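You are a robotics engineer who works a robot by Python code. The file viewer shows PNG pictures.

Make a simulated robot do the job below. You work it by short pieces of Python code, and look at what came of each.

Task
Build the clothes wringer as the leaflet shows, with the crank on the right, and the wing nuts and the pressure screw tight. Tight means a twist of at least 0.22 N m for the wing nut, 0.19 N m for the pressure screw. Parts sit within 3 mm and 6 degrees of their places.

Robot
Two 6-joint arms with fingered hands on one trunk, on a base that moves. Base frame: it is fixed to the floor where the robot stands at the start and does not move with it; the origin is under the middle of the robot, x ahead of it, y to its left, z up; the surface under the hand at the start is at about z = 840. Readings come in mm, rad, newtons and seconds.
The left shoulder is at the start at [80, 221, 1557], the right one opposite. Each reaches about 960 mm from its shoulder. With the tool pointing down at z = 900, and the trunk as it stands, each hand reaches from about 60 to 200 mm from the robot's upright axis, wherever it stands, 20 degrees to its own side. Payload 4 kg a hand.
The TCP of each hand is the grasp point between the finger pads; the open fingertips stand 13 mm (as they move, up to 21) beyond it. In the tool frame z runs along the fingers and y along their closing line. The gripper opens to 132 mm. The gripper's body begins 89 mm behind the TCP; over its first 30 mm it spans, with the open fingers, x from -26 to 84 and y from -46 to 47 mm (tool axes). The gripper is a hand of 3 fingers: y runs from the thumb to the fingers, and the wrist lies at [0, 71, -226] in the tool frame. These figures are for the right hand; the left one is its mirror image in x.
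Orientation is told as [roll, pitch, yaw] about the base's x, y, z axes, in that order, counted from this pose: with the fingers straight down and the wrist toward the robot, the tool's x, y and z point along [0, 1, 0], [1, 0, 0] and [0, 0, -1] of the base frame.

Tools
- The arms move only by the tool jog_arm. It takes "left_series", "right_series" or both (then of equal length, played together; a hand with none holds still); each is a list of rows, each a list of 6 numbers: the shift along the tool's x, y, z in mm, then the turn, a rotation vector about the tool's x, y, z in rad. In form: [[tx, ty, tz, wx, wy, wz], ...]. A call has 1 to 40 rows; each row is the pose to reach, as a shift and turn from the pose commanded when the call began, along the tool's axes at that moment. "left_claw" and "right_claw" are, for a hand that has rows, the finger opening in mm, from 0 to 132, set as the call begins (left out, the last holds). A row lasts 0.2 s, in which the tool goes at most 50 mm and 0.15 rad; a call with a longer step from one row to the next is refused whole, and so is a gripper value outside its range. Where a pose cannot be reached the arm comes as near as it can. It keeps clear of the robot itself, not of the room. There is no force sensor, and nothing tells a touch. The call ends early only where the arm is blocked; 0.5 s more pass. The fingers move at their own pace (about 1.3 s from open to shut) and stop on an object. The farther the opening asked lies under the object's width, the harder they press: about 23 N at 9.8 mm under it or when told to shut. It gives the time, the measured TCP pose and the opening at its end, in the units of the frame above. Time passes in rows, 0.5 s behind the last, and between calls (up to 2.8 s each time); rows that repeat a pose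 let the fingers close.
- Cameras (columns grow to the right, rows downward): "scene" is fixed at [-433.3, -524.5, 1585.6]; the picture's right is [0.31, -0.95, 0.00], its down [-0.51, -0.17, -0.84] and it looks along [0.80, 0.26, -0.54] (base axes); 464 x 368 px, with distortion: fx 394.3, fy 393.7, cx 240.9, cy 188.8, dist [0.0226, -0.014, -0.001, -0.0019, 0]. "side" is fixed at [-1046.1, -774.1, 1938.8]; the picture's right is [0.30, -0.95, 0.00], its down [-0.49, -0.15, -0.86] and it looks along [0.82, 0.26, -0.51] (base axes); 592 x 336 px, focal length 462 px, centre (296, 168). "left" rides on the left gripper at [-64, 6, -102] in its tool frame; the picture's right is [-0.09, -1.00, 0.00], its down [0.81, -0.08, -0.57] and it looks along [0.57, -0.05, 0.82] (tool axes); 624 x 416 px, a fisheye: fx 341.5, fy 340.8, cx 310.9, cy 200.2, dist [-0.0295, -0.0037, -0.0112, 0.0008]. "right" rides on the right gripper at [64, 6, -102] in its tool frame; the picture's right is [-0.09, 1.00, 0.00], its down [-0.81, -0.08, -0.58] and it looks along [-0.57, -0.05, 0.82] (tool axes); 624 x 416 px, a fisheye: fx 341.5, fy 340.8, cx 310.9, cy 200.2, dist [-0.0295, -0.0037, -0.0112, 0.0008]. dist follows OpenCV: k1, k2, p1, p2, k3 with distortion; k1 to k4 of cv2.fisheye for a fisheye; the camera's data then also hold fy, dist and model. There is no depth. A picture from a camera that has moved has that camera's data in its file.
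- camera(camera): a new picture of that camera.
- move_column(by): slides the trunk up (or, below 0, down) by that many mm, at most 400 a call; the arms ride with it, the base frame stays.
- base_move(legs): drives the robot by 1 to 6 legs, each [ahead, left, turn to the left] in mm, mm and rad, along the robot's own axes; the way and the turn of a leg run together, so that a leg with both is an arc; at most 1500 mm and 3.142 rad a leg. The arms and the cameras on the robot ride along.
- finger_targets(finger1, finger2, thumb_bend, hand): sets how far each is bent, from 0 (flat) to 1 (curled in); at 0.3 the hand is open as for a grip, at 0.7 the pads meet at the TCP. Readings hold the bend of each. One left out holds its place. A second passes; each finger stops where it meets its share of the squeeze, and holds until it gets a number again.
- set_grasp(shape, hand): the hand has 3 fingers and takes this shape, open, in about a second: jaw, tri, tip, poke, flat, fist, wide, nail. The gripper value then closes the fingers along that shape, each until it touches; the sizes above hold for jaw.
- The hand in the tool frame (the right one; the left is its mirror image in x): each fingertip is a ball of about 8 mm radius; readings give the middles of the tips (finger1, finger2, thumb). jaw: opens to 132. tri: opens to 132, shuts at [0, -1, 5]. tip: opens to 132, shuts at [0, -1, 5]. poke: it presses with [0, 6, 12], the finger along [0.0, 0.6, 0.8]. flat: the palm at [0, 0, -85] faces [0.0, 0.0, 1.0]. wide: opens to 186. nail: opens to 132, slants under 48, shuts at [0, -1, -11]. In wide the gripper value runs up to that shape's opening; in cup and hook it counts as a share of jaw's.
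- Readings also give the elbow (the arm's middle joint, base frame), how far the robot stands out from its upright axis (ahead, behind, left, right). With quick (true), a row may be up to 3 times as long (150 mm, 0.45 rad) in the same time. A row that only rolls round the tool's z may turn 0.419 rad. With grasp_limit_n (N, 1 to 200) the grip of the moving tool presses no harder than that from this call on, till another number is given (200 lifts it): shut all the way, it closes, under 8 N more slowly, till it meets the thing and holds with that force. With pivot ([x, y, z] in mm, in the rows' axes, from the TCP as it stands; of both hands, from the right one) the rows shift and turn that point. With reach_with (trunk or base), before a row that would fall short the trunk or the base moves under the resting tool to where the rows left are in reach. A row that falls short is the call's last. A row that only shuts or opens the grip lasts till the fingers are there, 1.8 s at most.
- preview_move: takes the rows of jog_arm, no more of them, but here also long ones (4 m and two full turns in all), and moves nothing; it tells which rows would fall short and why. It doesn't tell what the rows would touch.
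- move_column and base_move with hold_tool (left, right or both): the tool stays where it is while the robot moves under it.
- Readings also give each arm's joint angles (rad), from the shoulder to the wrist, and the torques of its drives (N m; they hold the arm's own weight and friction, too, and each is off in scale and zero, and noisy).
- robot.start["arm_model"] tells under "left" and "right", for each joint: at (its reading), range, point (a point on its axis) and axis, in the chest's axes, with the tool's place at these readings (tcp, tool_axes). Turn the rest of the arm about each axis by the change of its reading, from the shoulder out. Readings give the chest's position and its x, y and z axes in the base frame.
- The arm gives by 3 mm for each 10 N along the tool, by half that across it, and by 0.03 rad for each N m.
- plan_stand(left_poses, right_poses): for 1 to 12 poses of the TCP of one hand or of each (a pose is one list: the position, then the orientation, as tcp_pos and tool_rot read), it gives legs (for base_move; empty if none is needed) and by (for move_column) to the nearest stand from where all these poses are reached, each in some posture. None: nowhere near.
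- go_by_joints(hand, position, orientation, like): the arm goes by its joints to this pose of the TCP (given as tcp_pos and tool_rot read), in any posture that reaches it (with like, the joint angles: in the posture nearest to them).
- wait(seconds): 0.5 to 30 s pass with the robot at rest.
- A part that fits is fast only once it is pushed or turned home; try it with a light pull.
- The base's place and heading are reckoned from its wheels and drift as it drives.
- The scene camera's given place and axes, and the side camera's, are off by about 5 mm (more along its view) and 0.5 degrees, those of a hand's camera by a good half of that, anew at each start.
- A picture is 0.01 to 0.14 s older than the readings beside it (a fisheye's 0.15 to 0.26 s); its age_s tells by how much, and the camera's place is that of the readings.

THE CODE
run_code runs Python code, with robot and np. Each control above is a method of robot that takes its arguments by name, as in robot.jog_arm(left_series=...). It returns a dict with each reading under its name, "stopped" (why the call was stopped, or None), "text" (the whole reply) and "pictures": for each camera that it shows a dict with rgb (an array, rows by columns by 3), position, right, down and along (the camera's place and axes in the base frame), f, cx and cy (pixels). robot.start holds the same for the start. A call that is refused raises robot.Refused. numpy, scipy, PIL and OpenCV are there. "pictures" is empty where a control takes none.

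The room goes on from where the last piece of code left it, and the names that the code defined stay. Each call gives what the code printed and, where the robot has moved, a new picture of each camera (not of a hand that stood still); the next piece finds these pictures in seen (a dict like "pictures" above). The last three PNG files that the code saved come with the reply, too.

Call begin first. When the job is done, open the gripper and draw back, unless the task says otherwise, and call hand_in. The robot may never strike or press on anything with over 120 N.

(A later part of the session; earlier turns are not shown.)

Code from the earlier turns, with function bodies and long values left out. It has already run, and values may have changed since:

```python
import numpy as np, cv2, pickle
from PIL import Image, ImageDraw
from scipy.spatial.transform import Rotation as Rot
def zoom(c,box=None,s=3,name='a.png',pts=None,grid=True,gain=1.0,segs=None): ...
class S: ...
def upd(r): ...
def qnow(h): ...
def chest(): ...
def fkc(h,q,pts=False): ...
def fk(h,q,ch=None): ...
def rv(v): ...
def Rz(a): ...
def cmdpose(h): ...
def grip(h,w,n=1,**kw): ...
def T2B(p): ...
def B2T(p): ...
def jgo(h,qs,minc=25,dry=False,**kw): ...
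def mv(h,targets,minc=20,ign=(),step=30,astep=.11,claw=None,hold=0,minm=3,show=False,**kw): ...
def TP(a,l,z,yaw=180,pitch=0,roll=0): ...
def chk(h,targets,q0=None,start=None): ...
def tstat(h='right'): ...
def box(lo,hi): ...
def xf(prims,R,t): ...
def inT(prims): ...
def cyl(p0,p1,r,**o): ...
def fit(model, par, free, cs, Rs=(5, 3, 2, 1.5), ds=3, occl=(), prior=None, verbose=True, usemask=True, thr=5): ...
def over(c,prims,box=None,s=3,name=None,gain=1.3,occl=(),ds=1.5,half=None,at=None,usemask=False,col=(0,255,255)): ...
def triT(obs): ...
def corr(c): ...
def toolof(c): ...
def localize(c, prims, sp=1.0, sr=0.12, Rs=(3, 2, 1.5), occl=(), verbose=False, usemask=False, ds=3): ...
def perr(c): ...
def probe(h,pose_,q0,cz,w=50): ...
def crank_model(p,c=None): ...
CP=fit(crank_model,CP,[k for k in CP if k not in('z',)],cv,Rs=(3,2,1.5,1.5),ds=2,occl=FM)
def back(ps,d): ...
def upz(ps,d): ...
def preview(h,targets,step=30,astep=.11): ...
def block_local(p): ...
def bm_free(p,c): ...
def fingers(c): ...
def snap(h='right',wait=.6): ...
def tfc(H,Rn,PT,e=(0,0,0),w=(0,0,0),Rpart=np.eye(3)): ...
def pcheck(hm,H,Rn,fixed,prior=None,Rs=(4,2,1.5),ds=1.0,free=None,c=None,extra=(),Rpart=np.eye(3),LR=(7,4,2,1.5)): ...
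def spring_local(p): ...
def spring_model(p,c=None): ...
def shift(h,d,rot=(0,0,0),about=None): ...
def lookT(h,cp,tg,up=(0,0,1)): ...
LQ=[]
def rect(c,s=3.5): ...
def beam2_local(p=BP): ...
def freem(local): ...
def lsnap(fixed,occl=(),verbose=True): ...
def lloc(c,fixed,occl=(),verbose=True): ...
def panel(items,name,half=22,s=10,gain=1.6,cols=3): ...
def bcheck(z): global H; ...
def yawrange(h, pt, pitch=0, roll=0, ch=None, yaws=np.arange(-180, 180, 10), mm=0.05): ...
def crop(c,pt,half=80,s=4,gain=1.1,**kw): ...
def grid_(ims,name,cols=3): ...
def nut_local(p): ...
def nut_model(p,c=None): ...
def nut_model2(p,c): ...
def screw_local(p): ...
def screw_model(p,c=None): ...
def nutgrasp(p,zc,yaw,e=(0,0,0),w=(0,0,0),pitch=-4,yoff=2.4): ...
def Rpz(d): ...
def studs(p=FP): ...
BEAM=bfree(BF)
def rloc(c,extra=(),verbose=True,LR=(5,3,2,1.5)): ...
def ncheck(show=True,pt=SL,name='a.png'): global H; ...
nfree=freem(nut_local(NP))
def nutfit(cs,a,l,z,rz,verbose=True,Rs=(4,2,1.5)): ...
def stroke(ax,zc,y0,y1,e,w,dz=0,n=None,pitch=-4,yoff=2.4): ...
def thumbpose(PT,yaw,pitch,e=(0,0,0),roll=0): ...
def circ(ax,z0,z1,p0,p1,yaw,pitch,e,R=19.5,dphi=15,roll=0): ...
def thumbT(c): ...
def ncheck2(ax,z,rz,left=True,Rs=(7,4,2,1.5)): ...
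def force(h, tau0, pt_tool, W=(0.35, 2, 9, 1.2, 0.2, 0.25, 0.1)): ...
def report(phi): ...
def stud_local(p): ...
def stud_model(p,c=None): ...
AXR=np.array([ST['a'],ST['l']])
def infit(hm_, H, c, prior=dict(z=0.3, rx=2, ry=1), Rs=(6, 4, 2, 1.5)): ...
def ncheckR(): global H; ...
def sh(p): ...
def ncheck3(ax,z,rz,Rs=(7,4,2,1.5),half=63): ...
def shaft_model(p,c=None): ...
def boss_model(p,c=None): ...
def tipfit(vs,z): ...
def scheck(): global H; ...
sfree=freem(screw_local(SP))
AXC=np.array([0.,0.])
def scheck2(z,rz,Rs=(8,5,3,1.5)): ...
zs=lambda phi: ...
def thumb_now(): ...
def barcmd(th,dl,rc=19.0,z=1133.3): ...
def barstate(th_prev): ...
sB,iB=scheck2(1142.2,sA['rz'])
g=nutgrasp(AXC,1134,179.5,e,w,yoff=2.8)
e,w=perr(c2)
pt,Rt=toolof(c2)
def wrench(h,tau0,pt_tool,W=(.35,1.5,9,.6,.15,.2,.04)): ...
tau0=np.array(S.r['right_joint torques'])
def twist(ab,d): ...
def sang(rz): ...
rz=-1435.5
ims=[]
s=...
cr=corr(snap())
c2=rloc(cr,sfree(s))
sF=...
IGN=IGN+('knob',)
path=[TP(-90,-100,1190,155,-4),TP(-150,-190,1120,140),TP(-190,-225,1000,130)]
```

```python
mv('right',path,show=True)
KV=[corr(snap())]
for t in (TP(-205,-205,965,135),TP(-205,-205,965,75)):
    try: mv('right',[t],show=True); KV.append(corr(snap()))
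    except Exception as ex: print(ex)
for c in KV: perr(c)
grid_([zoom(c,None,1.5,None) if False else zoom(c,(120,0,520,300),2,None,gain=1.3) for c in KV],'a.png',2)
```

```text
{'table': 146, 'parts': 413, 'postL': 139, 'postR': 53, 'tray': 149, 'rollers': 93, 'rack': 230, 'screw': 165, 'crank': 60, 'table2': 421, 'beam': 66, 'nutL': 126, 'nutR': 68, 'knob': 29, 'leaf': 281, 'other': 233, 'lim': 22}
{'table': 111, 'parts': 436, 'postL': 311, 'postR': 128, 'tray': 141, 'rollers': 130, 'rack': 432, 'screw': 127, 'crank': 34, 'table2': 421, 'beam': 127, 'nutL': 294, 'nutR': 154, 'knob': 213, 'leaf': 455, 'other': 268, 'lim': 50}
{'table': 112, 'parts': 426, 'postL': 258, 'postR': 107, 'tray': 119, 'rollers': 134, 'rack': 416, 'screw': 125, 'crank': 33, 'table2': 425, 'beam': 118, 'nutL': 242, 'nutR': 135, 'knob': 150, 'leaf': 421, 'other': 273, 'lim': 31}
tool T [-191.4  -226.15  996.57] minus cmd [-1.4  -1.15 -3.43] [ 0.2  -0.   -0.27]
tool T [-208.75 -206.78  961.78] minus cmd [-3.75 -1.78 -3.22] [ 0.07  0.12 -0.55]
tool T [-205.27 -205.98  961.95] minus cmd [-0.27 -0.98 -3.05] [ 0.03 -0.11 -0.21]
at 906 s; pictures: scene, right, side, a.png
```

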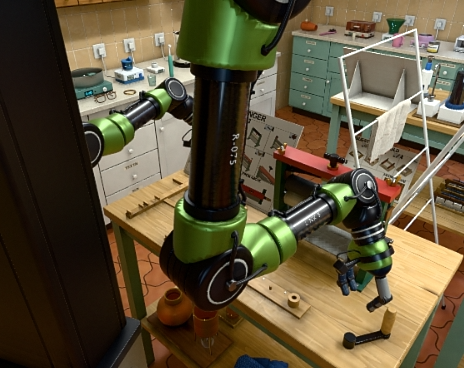

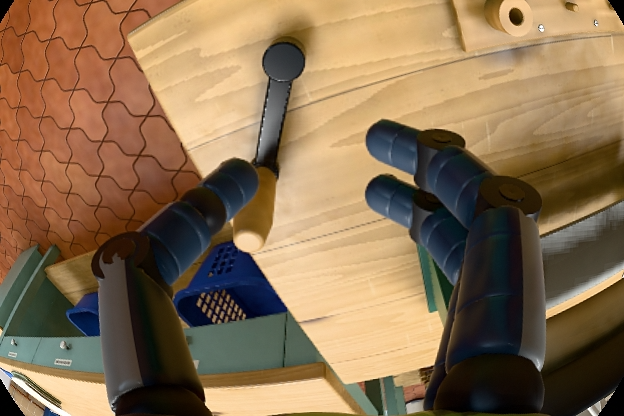

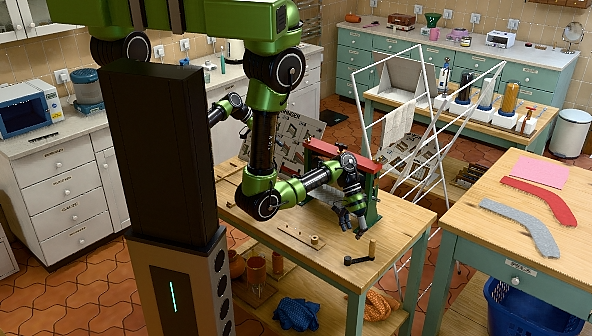

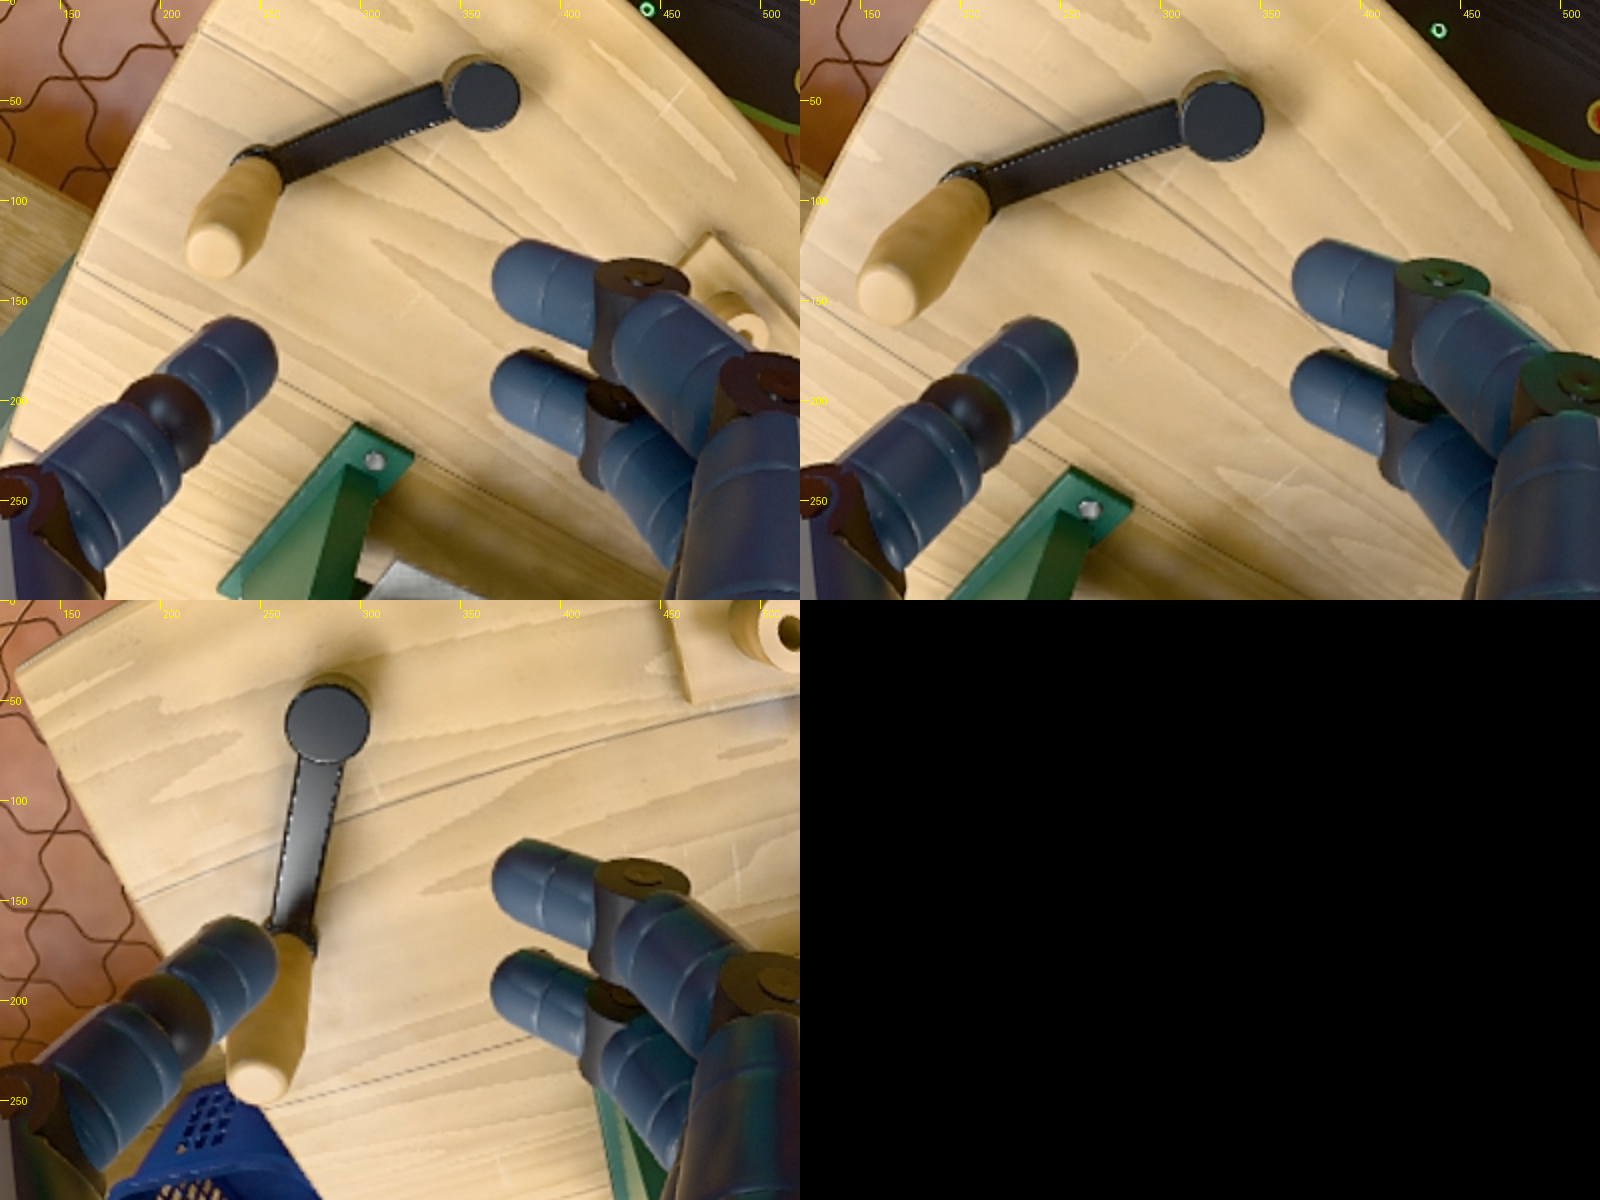

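```python
Ph=triT([(KV[0],(362,47.5)),(KV[1],(331.5,60.5)),(KV[2],(283.5,61.5))])
Pt=triT([(KV[0],(228,125)),(KV[1],(163.5,149)),(KV[2],(249,241))])
yaw=np.degrees(np.arctan2(*(Pt-Ph)[1::-1]))-90; print(yaw,np.hypot(*(Pt-Ph)[:2]))
def crank2_local(p):
    L=p['L']; pr=[cyl([0,0,0],[0,0,p['hh']],p['hr'],rims=(0,1)),('poly',box([-p['aw'],p['hr']-2,p['a0']],[p['aw'],L-8,p['a1']]),{'edges':[(0,2),(1,3),(4,6),(5,7)]}),
        cyl([0,L,p['a0']],[0,L,p['a1']+p['eh']],p['er']),cyl([0,L,p['a1']+p['eh']],[0,L,p['top']-6],p['gr'],rims=(),nofit=p.get('nh',False)),cyl([0,L,p['top']-6],[0,L,p['top']],p['tr'],rims=(1,),sil=False)]
    return pr
def crank2(p,c=None): return inT(xf(crank2_local(p),Rz(p['yaw'])@rv(np.radians([p['rx'],p['ry'],0])),np.array([p['a'],p['l'],p['z']])))
K=dict(CP,a=Ph[0],l=Ph[1],yaw=yaw,rx=0,ry=0,eh=1,tr=7,top=Pt[2]-839.3)
K=fit(crank2,K,['a','l','yaw','rx','top','tr','hh'],KV,Rs=(5,3,2,1.5),ds=1,usemask=True,prior=dict(rx=1,hh=1))
grid_([over(c,crank2(K),at=T2B([(Ph[0]+Pt[0])/2,(Ph[1]+Pt[1])/2,875]),half=115,s=4,gain=1.5,ds=1.5) for c in KV],'a.png',2)
```

```text
[-234.22 -212.92  864.74] [[0.2, -0.4], [-1.2, 1.7], [-0.7, -1.4]]
[-158.91 -260.91  922.92] [[-0.1, -0.0], [-0.5, 1.3], [-0.5, -1.1]]
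-122.50679047131509 89.29855152375606
n 1196 med 0.57 a=-233.26(0.04) l=-213.22(0.04) yaw=-122.64(0.03) rx=0.43(0.08) top=81.93(0.11) tr=8.18(0.04) hh=25.89(0.24)
at 906 s; pictures: a.png
```

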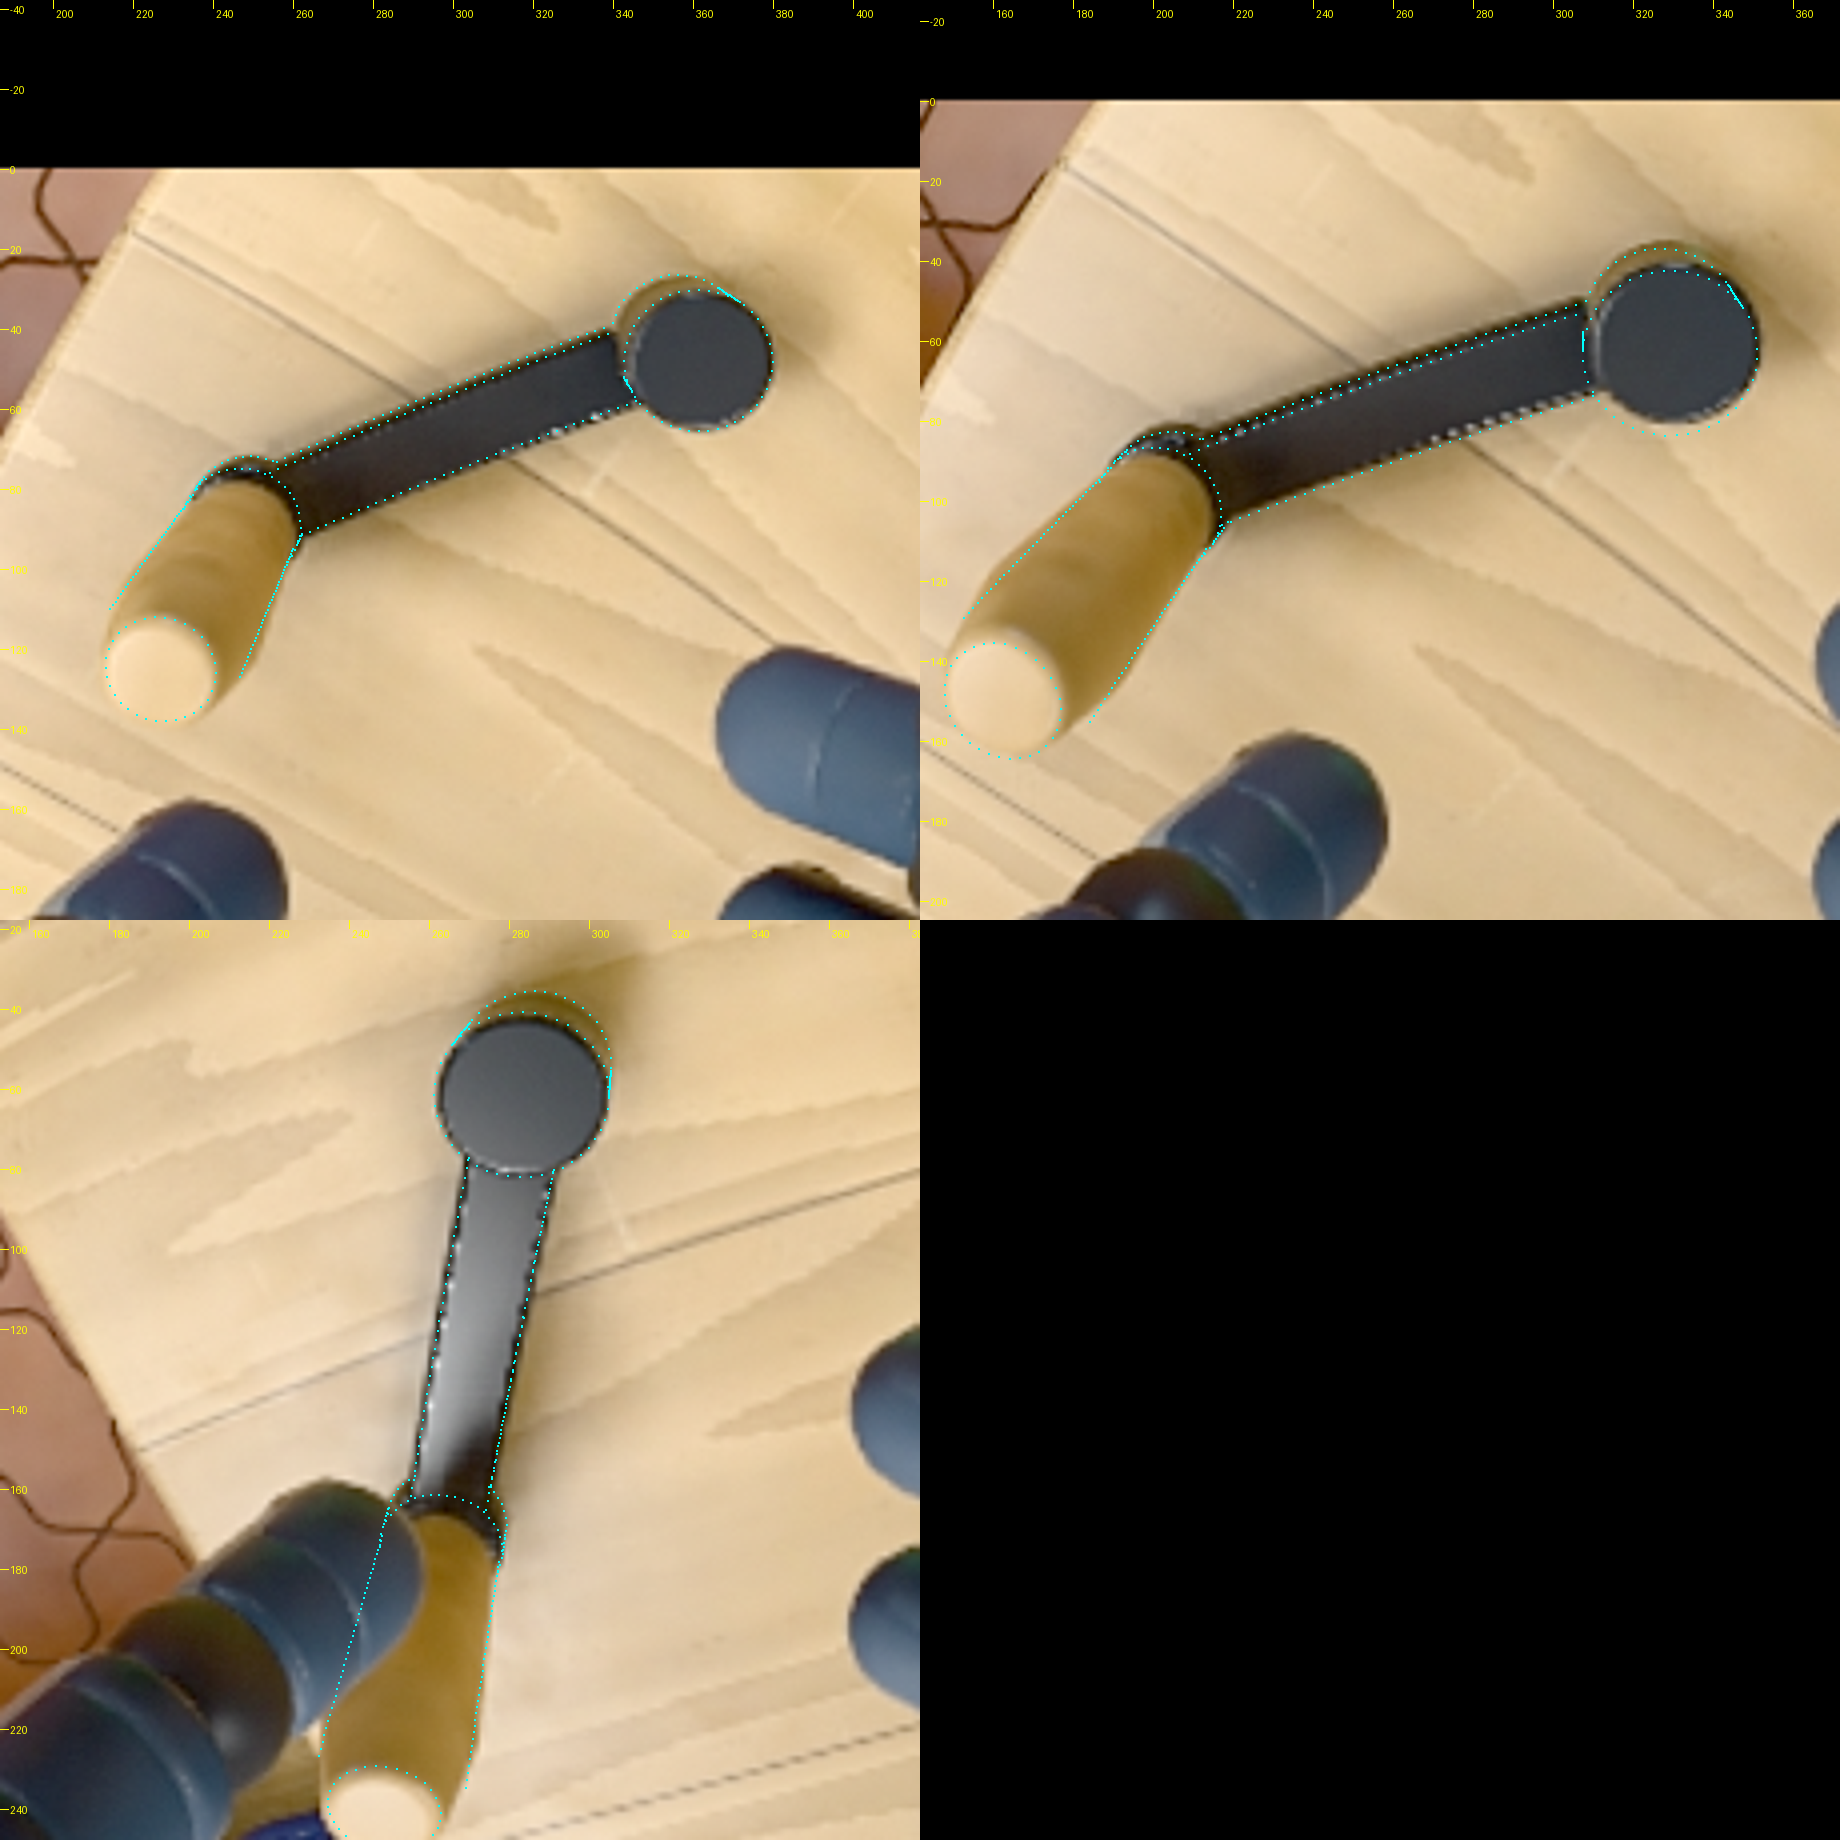

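```python
ids=[i for i in range(43,66)]
ims=[]
for i in ids:
    c=S.pics[i]; im=Image.fromarray(c['rgb']).resize((468,312)); ImageDraw.Draw(im).text((4,4),'%d %s'%(i,np.round(B2T(c['tool'][0])) if 'tool' in c else ''),fill=(0,255,255)); ims.append(im)
grid_(ims[:12],'a.png',4); grid_(ims[12:],'b.png',4)
```

```text
at 906 s; pictures: a.png, b.png
```

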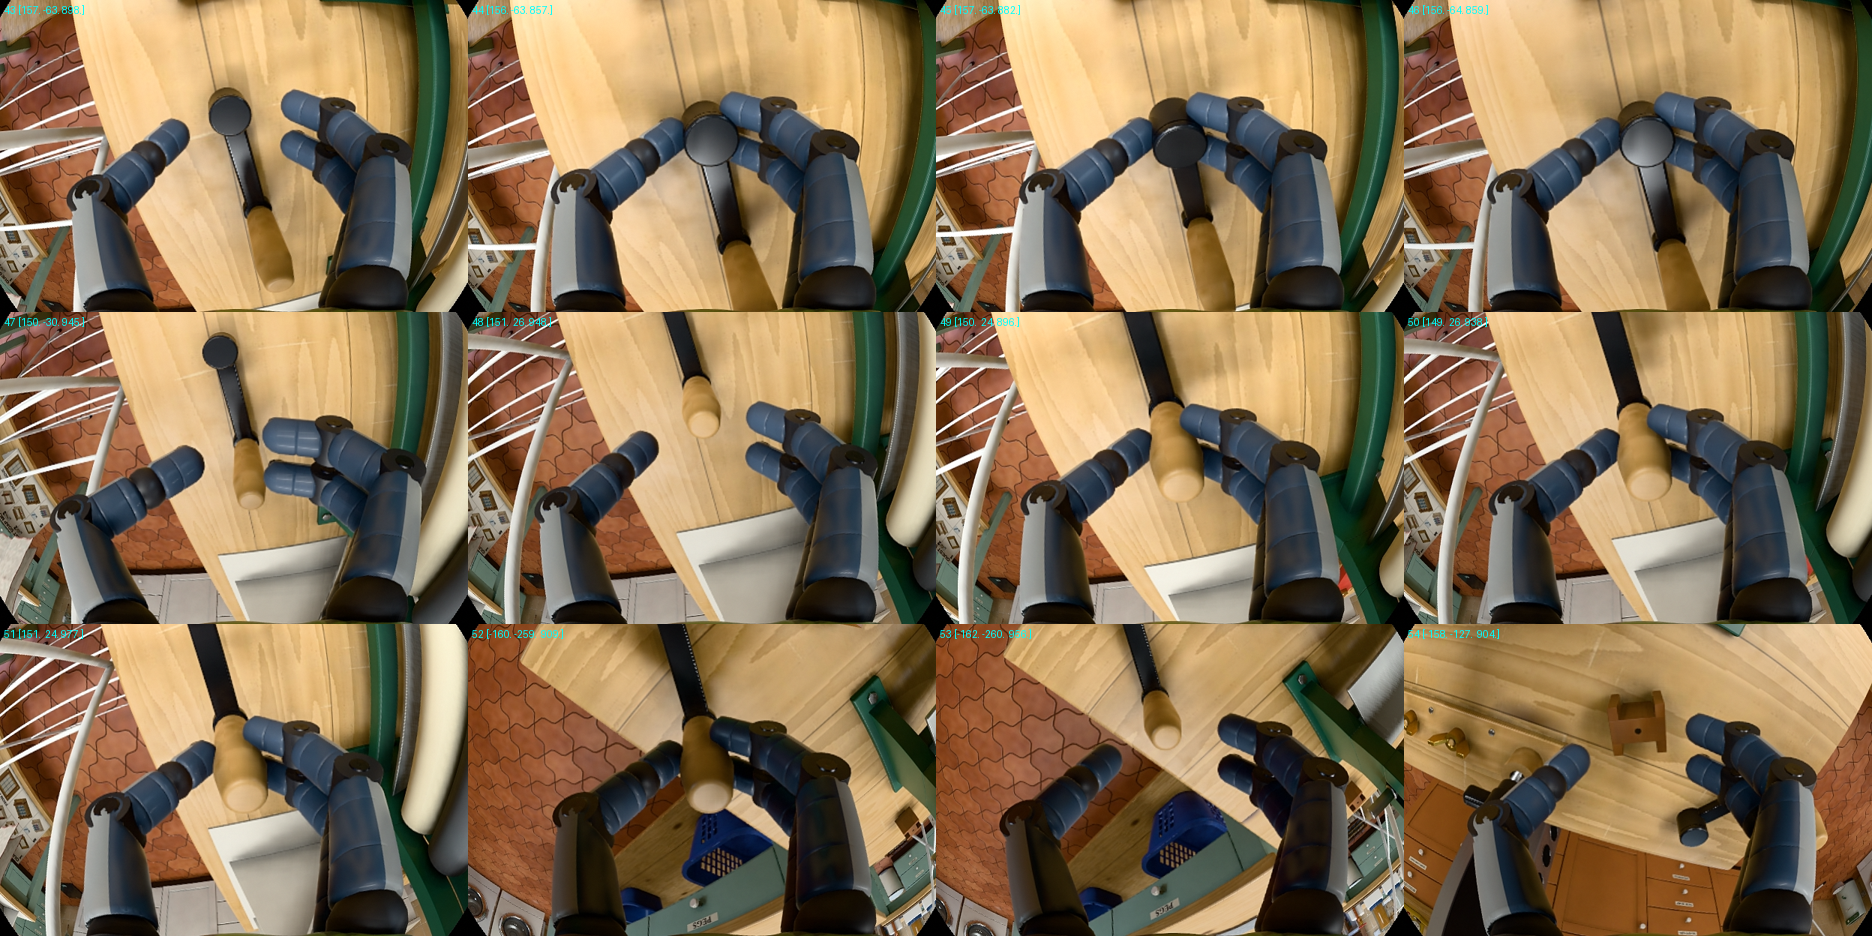

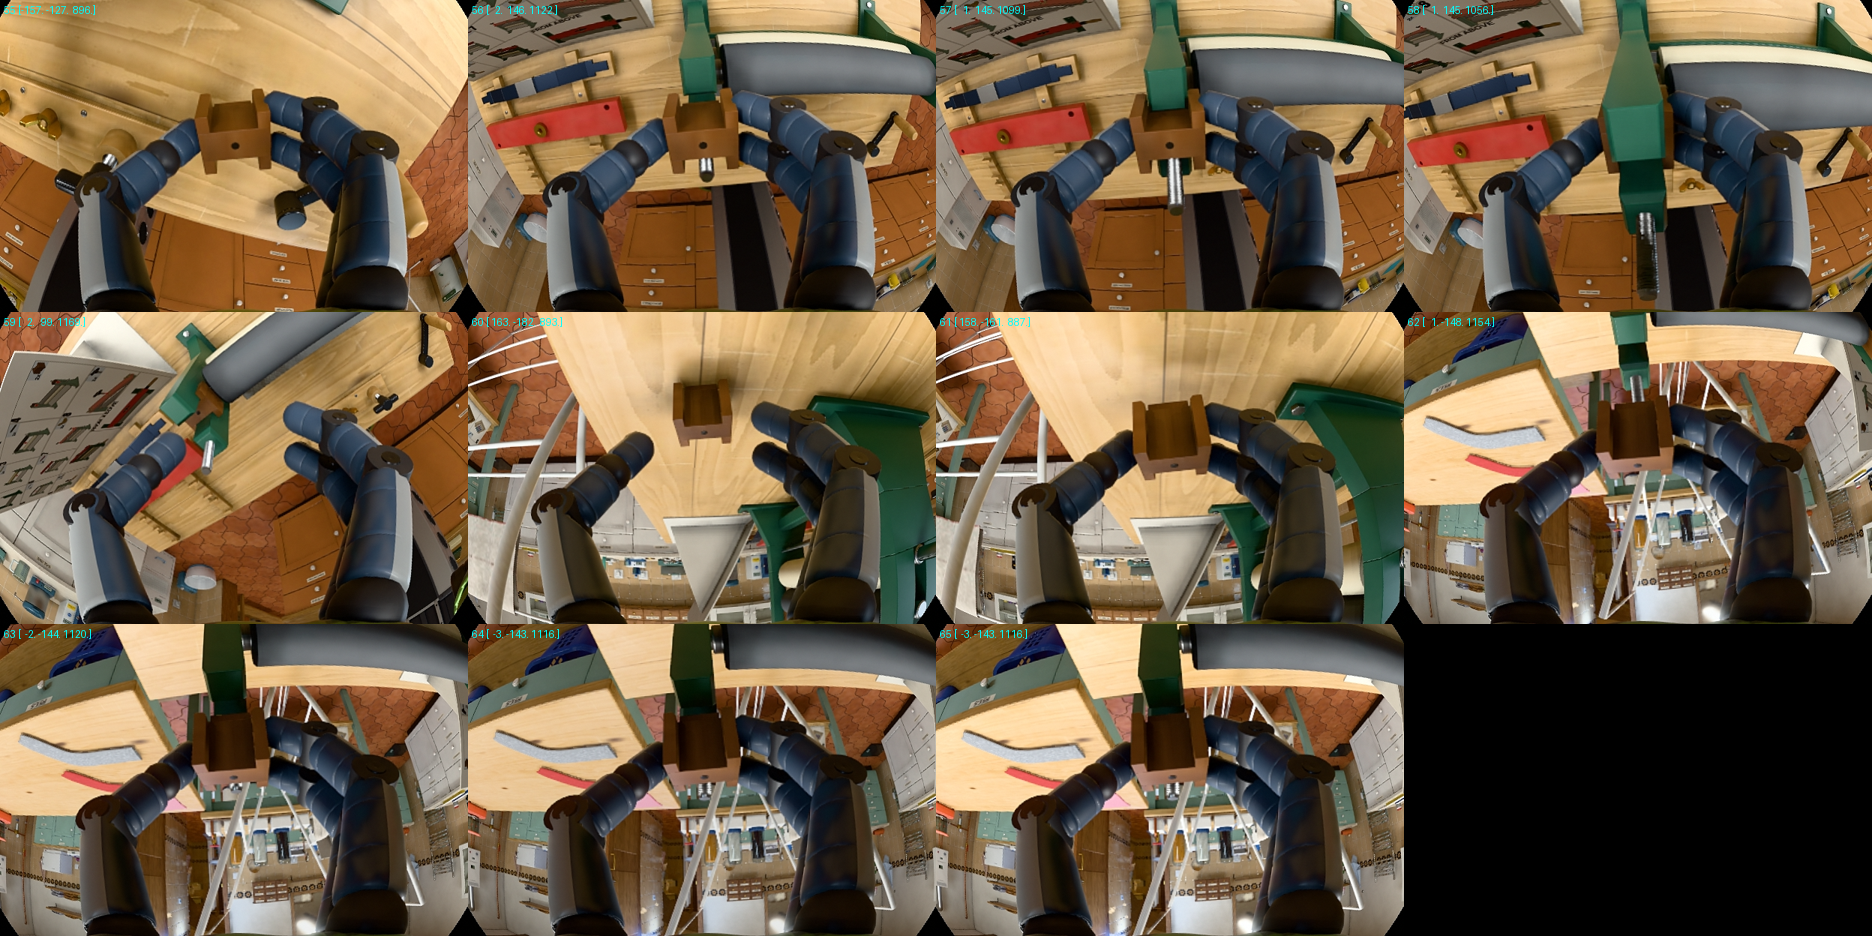

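```python
S.obs['crank']=([-172,-276,839],[-143,-247,924]); S.obs['crankhub']=([-247,-262,839],[-160,-199,866])
print(qnow('right'))
qa=probe('right',TP(-170,-200,1080,75,-10),qnow('right'),1578,40)
qn=probe('right',TP(-150,-200,1080,-125,-5),[1.0,-.2,0,2.0,.6,-1.5,2.2],1578,40)
qm=(qa+qn)/2; qm[4]=0; qm[5]=-1.5; print(qm,B2T(fk('right',qm)[0]))
ps,Q=jgo('right',[qa,qm,qn],dry=True); print(np.round(B2T(np.array([p for p,R in ps]))[::4]))
def preview_ps(h,ps):
    p0_,Rr=cmdpose(h); ps=ps[::max(1,int(np.ceil(len(ps)/39)))]+[ps[-1]]
    rows=[np.r_[Rr.T@(p-p0_),Rot.from_matrix(Rr.T@R).as_rotvec()].tolist() for p,R in ps]
    print(robot.preview_move(**{h+'_series':rows[:40]})['text'][:600])
preview_ps('right',ps)
for pt,yaws in (([21,-145.8,1114.6],(-112,-135)),([-19.2,144.1,1114.6],(-83,-105))):
    for y in yaws:
        q=probe('right',nutgrasp(pt,pt[2],y),[.5,.2,0,1.8,.6,-1.7,2.3],1578,30); probe('right',nutgrasp(pt,pt[2]+35,y),q,1578,30)
```

```text
[ 0.54 -0.28  0.    1.9  -0.7  -1.69 -1.5 ]
[-170. -200. 1080.] 1578 [ 0.63 -0.14  0.    2.16 -0.57 -1.97 -1.78]  {'lim': 3}
[-150. -200. 1080.] 1578 [ 0.87 -0.12  0.    2.13  0.63 -1.84  1.95]  {'lim': 16}
[ 0.75 -0.13  0.    2.14  0.   -1.5   0.08] [   3.9  -275.73 1170.38]
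{'table': 140, 'parts': 438, 'postL': 271, 'postR': 27, 'tray': 123, 'rollers': 34, 'rack': 259, 'screw': 147, 'crank': 63, 'table2': 375, 'beam': 21, 'nutL': 255, 'nutR': 30, 'knob': 133, 'crankhub': 113, 'leaf': 419, 'other': 283, 'lim': 3}
[[-195. -205.  993.]
 [-156. -201. 1084.]
 [-102. -206. 1091.]
 [ -57. -217. 1109.]
 [ -23. -235. 1133.]
 [  -3. -258. 1157.]
 [  -1. -279. 1166.]
 [ -24. -286. 1145.]
 [ -54. -280. 1120.]
 [ -88. -260. 1098.]
 [-123. -229. 1085.]]
right hand would fall short: row 20 (row 20: joint 5 at its end (1 is at the shoulder); short by 21.0 mm and 5.603 rad; another posture of the arm reaches the last pose; with reach_with the robot looks for a place from which the rows are in reach)
right fingertips at the last pose, as now bent (base frame): [[225.0, -629.0, 1077.0], [213.0, -609.0, 1078.0], [268.0, -589.0, 1074.0]]
[  22.01 -143.3  1118.72] 1578 [ 0.6   0.31  0.    1.71  0.64 -1.83  1.99]  {'postR': -3, 'rollers': 26, 'beam': -1, 'nutR': -12, 'lim': 17}
[  22.01 -143.3  1153.72] 1578 [ 0.6   0.34  0.    1.77  0.66 -1.91  2.05]  {'postR': 14, 'beam': 33, 'nutR': 10, 'lim': 10}
[  22.91 -143.89 1118.72] 1578 [ 0.59  0.26  0.    1.78  0.5  -1.64  2.32]  {'postR': -12, 'rollers': 28, 'beam': 0, 'nutR': -13, 'lim': 36}
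[  22.91 -143.89 1153.72] 1578 [ 0.59  0.3   0.    1.84  0.51 -1.73  2.36]  {'postR': 14, 'beam': 34, 'nutR': 10, 'lim': 28}
[ -19.53  146.77 1118.72] 1578 [ 0.    0.35  0.    1.65  0.61 -1.76  2.05]  {'postL': 0, 'rollers': 27, 'beam': 0, 'nutL': -12, 'lim': 24}
[ -19.53  146.77 1153.72] 1578 [ 0.    0.38  0.    1.71  0.62 -1.84  2.1 ]  {'postL': 16, 'beam': 33, 'nutL': 10, 'lim': 16}
[ -18.5   146.7  1118.72] 1578 [-0.02  0.31  0.    1.72  0.47 -1.59  2.37]  {'postL': 0, 'rollers': 27, 'beam': -1, 'nutL': -14, 'lim': 41}
[ -18.5   146.7  1153.72] 1578 [-0.02  0.34  0.    1.78  0.47 -1.68  2.42]  {'postL': 15, 'beam': 33, 'nutL': 10, 'lim': 33}
at 906 s; pictures: scene, side
```

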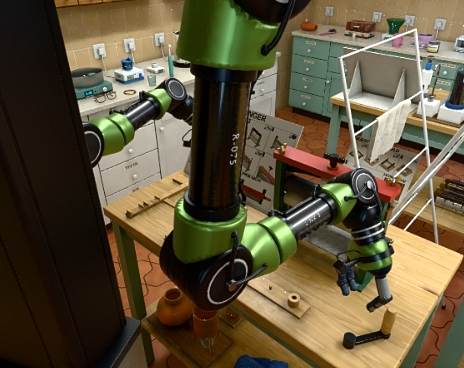

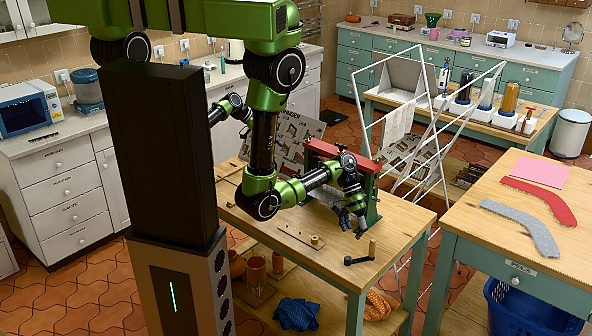

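```python
qa2=np.array([.72,-.18,0,2.1,-.57,-1.8,-1.6]); qm=np.array([.95,-.15,0,2.12,0,-1.55,0.1]); qn2=np.array([.95,-.12,0,2.13,.6,-1.8,1.95])
ps,Q=jgo('right',[qa2,qm,qn2],dry=True)
ps,Q=jgo('right',[qa2,qm],dry=True); preview_ps('right',ps)
jgo('right',[qa2,qm]); tstat()
ps,Q=jgo('right',[qn2],dry=True); preview_ps('right',ps)
if S.ok: jgo('right',[qn2]); tstat()
```

```text
{'table': 132, 'parts': 442, 'postL': 275, 'postR': 65, 'tray': 121, 'rollers': 64, 'rack': 310, 'screw': 147, 'crank': 55, 'table2': 381, 'beam': 64, 'nutL': 259, 'nutR': 79, 'knob': 162, 'crankhub': 105, 'leaf': 430, 'other': 281, 'lim': 20}
{'table': 132, 'parts': 442, 'postL': 275, 'postR': 65, 'tray': 121, 'rollers': 64, 'rack': 310, 'screw': 147, 'crank': 55, 'table2': 381, 'beam': 64, 'nutL': 259, 'nutR': 79, 'knob': 162, 'crankhub': 105, 'leaf': 430, 'other': 281, 'lim': 20}
every row is in reach
right fingertips at the last pose, as now bent (base frame): [[285.0, -797.0, 1161.0], [264.0, -808.0, 1161.0], [264.0, -779.0, 1110.0]]
{'table': 132, 'parts': 442, 'postL': 275, 'postR': 65, 'tray': 121, 'rollers': 64, 'rack': 310, 'screw': 147, 'crank': 55, 'table2': 381, 'beam': 64, 'nutL': 259, 'nutR': 79, 'knob': 162, 'crankhub': 105, 'leaf': 430, 'other': 281, 'lim': 20}
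right t=911 T [ -56.16 -359.91 1137.4 ] err [-1.47 -1.99 -3.84] [ 0.07  0.07 -0.55] w 40.2 q [ 0.96 -0.16  0.    2.13  0.01 -1.55  0.09] tau [ 1.46  6.78  2.23  9.83  0.5   0.84 -0.06]
{'table': 227, 'parts': 462, 'postL': 316, 'postR': 70, 'tray': 175, 'rollers': 77, 'rack': 327, 'screw': 254, 'crank': 144, 'table2': 391, 'beam': 70, 'nutL': 301, 'nutR': 96, 'knob': 171, 'crankhub': 203, 'leaf': 450, 'other': 279, 'lim': 20}
every row is in reach
right fingertips at the last pose, as now bent (base frame): [[207.0, -658.0, 1079.0], [197.0, -636.0, 1079.0], [254.0, -624.0, 1075.0]]
{'table': 227, 'parts': 462, 'postL': 316, 'postR': 70, 'tray': 175, 'rollers': 77, 'rack': 327, 'screw': 254, 'crank': 144, 'table2': 391, 'beam': 70, 'nutL': 301, 'nutR': 96, 'knob': 171, 'crankhub': 203, 'leaf': 450, 'other': 279, 'lim': 20}
right t=916 T [-153.48 -235.41 1084.  ] err [-1.79 -0.36 -1.13] [ 0.13 -0.19 -0.35] w 40.2 q [ 0.97 -0.13  0.    2.14  0.61 -1.8   1.94] tau [ 1.58  6.2   2.25  9.61  0.82  0.65 -0.05]
at 916 s; pictures: scene, right, side
```

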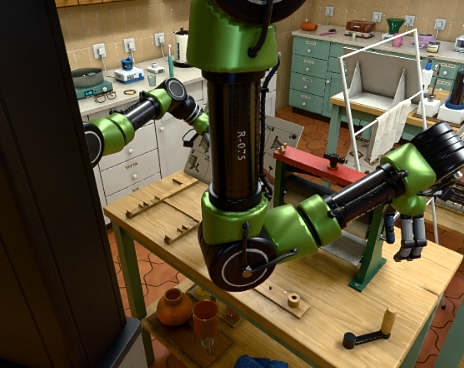

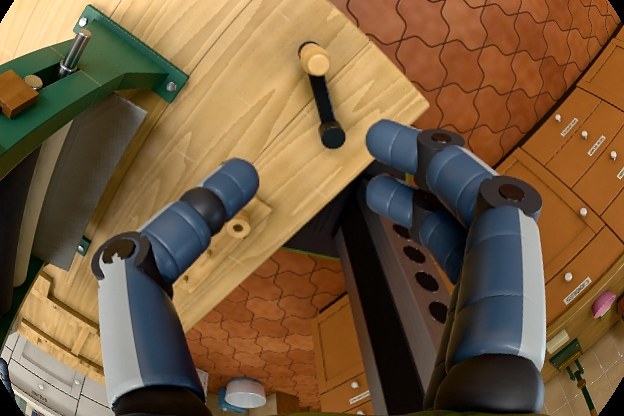

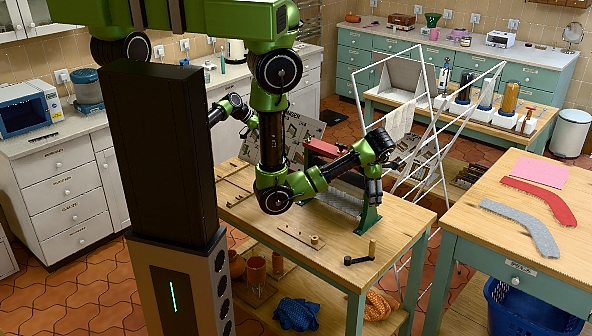

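```python
e=np.array([-.5,-.8,-3]); w=np.array([0,0,-.2])
g=nutgrasp(AXR,1115.3,-112,e,w,yoff=2.4)
path=[TP(-120,-220,1150,-135,-8),TP(-30,-170,1165,-120,-6),upz(g,36)]
chk('right',path+[g]); preview('right',path+[g])
mv('right',path,ign=('nutR','postR'),claw=30,show=True); mv('right',[upz(g,5)],ign=IGN,step=6)
def nutlook(ax,rz,z=1105.8):
    cr=corr(snap()); g0=dict(a=ax[0],l=ax[1],z=z,rx=0,ry=0,rz=rz); c2=localize(cr,BEAM,sp=1.5,sr=.2,occl=fingers(cr)+nfree(g0)+studs()+sfree(sF),ds=1.5,Rs=(5,3,2,1.5))
    p,R=toolof(c2); w_=np.degrees(Rot.from_matrix(R@cmdpose('right')[1].T).as_rotvec()@Rz(S.TH))
    fg=[(q[0],q[1],q[2],q[3]-2.2,q[4]) for q in fingers(c2)]
    n=fit(nfree,g0,['a','l','z','rz'],[c2],Rs=(5,3,2,1.5),ds=.7,usemask=False,prior=dict(a=.3,l=.3,z=.1),occl=BEAM[:1]+fg+studs(),verbose=False)
    d=R.T@(T2B([n['a'],n['l'],1115.3])-p); print('rz %.1f'%n['rz'],'nut in tool',d,'tool rot err',w_,'tool z %.1f'%p[2]); return n,c2,d
n,c2,d=nutlook(AXR,-112); over(c2,nfree(n),(220,90,420,270),s=5,gain=1.3,ds=1.5,name='a.png')
```

```text
[-120. -220. 1150.] [ 0.84  0.04  0.    2.18  0.56 -1.94  2.2 ] lim 6 postR 52
[ -30. -170. 1165.] [ 0.67  0.24  0.    1.96  0.62 -1.95  2.14] lim 5 postR 18
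[  22.54 -142.37 1158.42] [ 0.6   0.35  0.    1.77  0.66 -1.91  2.05] lim 7 nutR 15
[  22.54 -142.37 1122.42] [ 0.6   0.31  0.    1.71  0.64 -1.83  1.99] lim 13 nutR -10
every row is in reach
{'table': 251, 'parts': 463, 'postL': 214, 'postR': 18, 'tray': 188, 'rollers': 65, 'rack': 177, 'screw': 272, 'crank': 171, 'table2': 405, 'beam': 37, 'nutL': 205, 'nutR': 15, 'knob': 67, 'crankhub': 227, 'leaf': 311, 'other': 297, 'lim': 5}
rz -112.5 nut in tool [-0.16  0.78  8.93] tool rot err [-0.    0.15 -0.57] tool z 1124.2
at 920 s; pictures: scene, right, side, a.png
```

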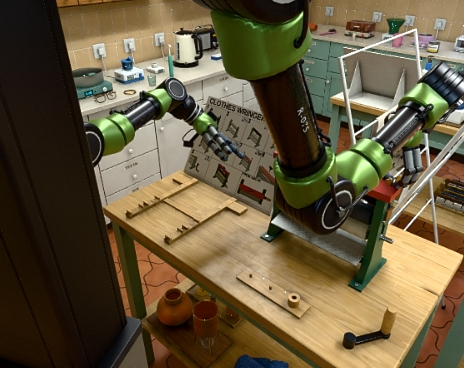

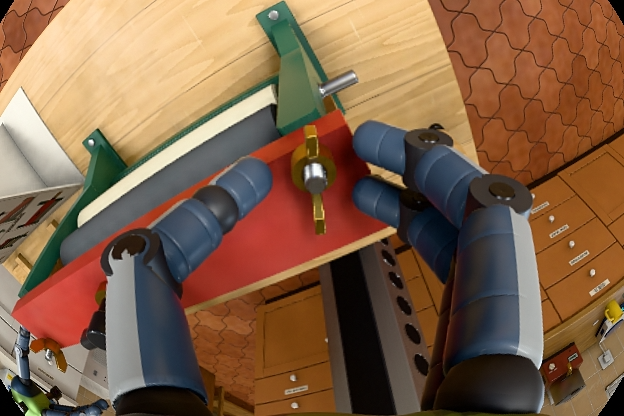

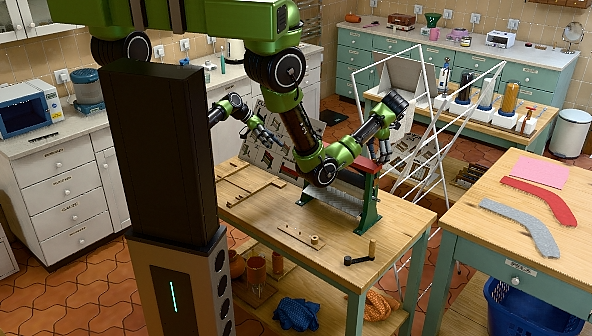

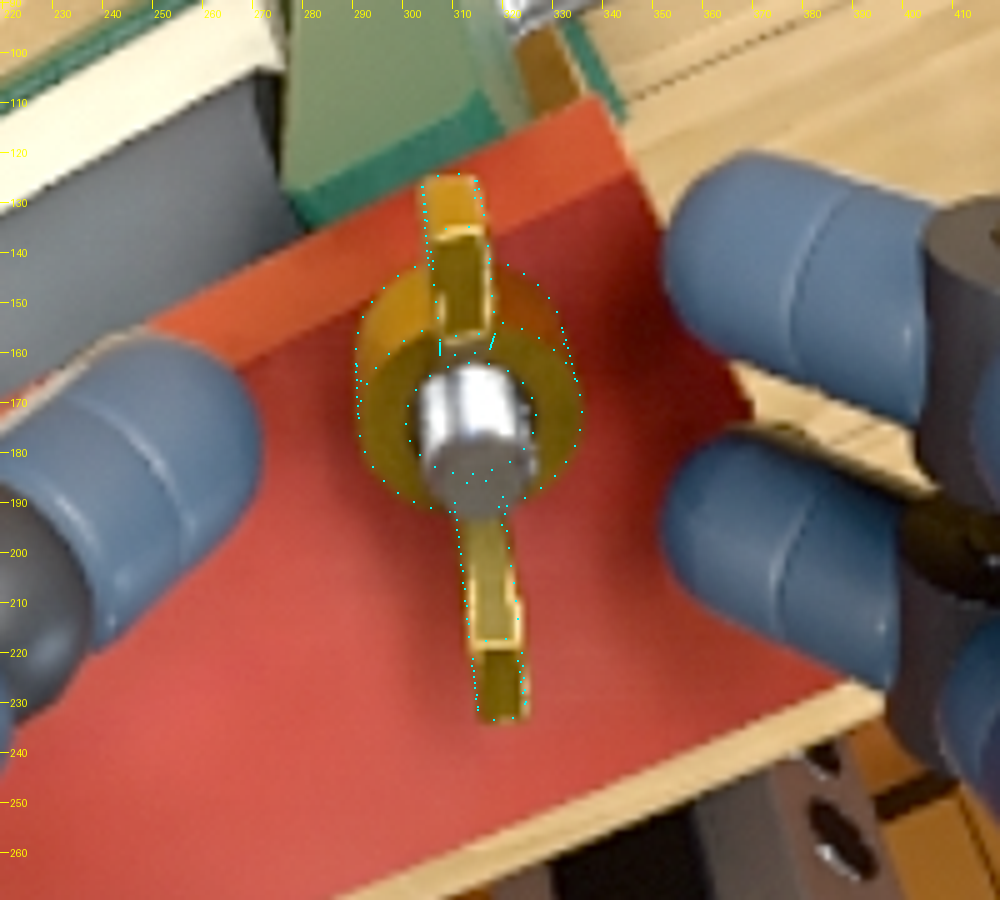

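```python
def twistcheck(ax,n,d,steps=4):
    global tau0
    p,R=cmdpose('right'); dd=d-np.array([0.3,2.3,4.6])
    grip('right',21,2); mv('right',[(p+R@dd,R)],ign=IGN,step=2)
    upd(robot.wait(seconds=.6)); tau0=np.array(S.r['right_joint torques'])
    grip('right',0,5,grasp_limit_n=200)
    p,R=cmdpose('right'); ab=B2T(p+R@np.array([.3,2.3,4.6])); ims=[]
    for k in range(steps+1):
        if k: twist(ab,-4)
        n,c2,d=nutlook(ax,n['rz']-(1 if k else 0)); F,M=wrench('right',tau0,np.array([0,2.4,4.3])); print('   F',F,'M',M,S.r['right_fingertips'])
        ims.append(over(c2,nfree(n),(240,90,400,260),s=3,gain=1.4,ds=2.5))
        if M[2]<-.5: break
    grip('right',30,4); n,c2,d=nutlook(ax,n['rz']); ims.append(over(c2,nfree(n),(240,90,400,260),s=3,gain=1.4,ds=2.5))
    grid_(ims,'a.png',3); return n
nR=twistcheck(AXR,n,d,5)
```

```text
width 20.6 bend [0.64, 0.64, 0.64]
width 8.6 bend [0.68, 0.69, 0.68]
rz -112.3 nut in tool [0.12 3.64 6.85] tool rot err [ 0.21 -0.08 -0.14] tool z 1121.9
   F [-0.74 -4.33  2.67] M [-0.03 -0.    0.09] [[12.0, 11.5, 4.8], [-13.1, 11.0, 4.2], [0.5, -11.0, 2.9]]
rz -112.5 nut in tool [-0.    3.54  6.47] tool rot err [ 0.24 -0.12 -0.3 ] tool z 1121.5
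   F [ 2.05 -3.38  3.04] M [ 0.03 -0.01  0.03] [[11.9, 10.1, 5.6], [-13.1, 11.0, 4.2], [0.5, -11.0, 2.9]]
rz -112.5 nut in tool [-0.81  3.52  6.4 ] tool rot err [ 0.27 -0.02 -0.26] tool z 1121.5
   F [ 0.8  -1.62  3.34] M [ 0.03 -0.02  0.01] [[11.6, 9.5, 4.9], [-13.1, 11.0, 4.2], [-0.6, -10.4, 3.1]]
rz -112.2 nut in tool [-0.9   3.46  6.14] tool rot err [ 0.22 -0.01 -0.16] tool z 1121.2
   F [ 0.77 -1.5   3.07] M [ 0.02 -0.02 -0.12] [[11.6, 7.5, 5.4], [-11.8, 11.5, 4.9], [0.1, -10.3, 1.4]]
rz -112.3 nut in tool [-0.79  3.43  5.46] tool rot err [-0.12  0.03  0.01] tool z 1120.5
   F [-0.87 -0.61  4.77] M [ 0.03 -0.02 -0.22] [[12.9, 6.6, 4.1], [-11.8, 11.5, 4.9], [0.1, -10.3, 1.4]]
rz -112.5 nut in tool [-1.95  3.2   6.12] tool rot err [-0.13  0.06  0.07] tool z 1121.2
   F [-1.9   0.6   4.23] M [ 0.04 -0.01 -0.35] [[12.9, 6.6, 4.1], [-12.2, 12.5, 4.5], [0.1, -10.3, 1.4]]
width 31.3 bend [0.61, 0.61, 0.6]
rz -112.1 nut in tool [-0.36  3.19  5.46] tool rot err [-0.09  0.17 -0.28] tool z 1120.5
at 936 s; pictures: scene, right, side, a.png
```

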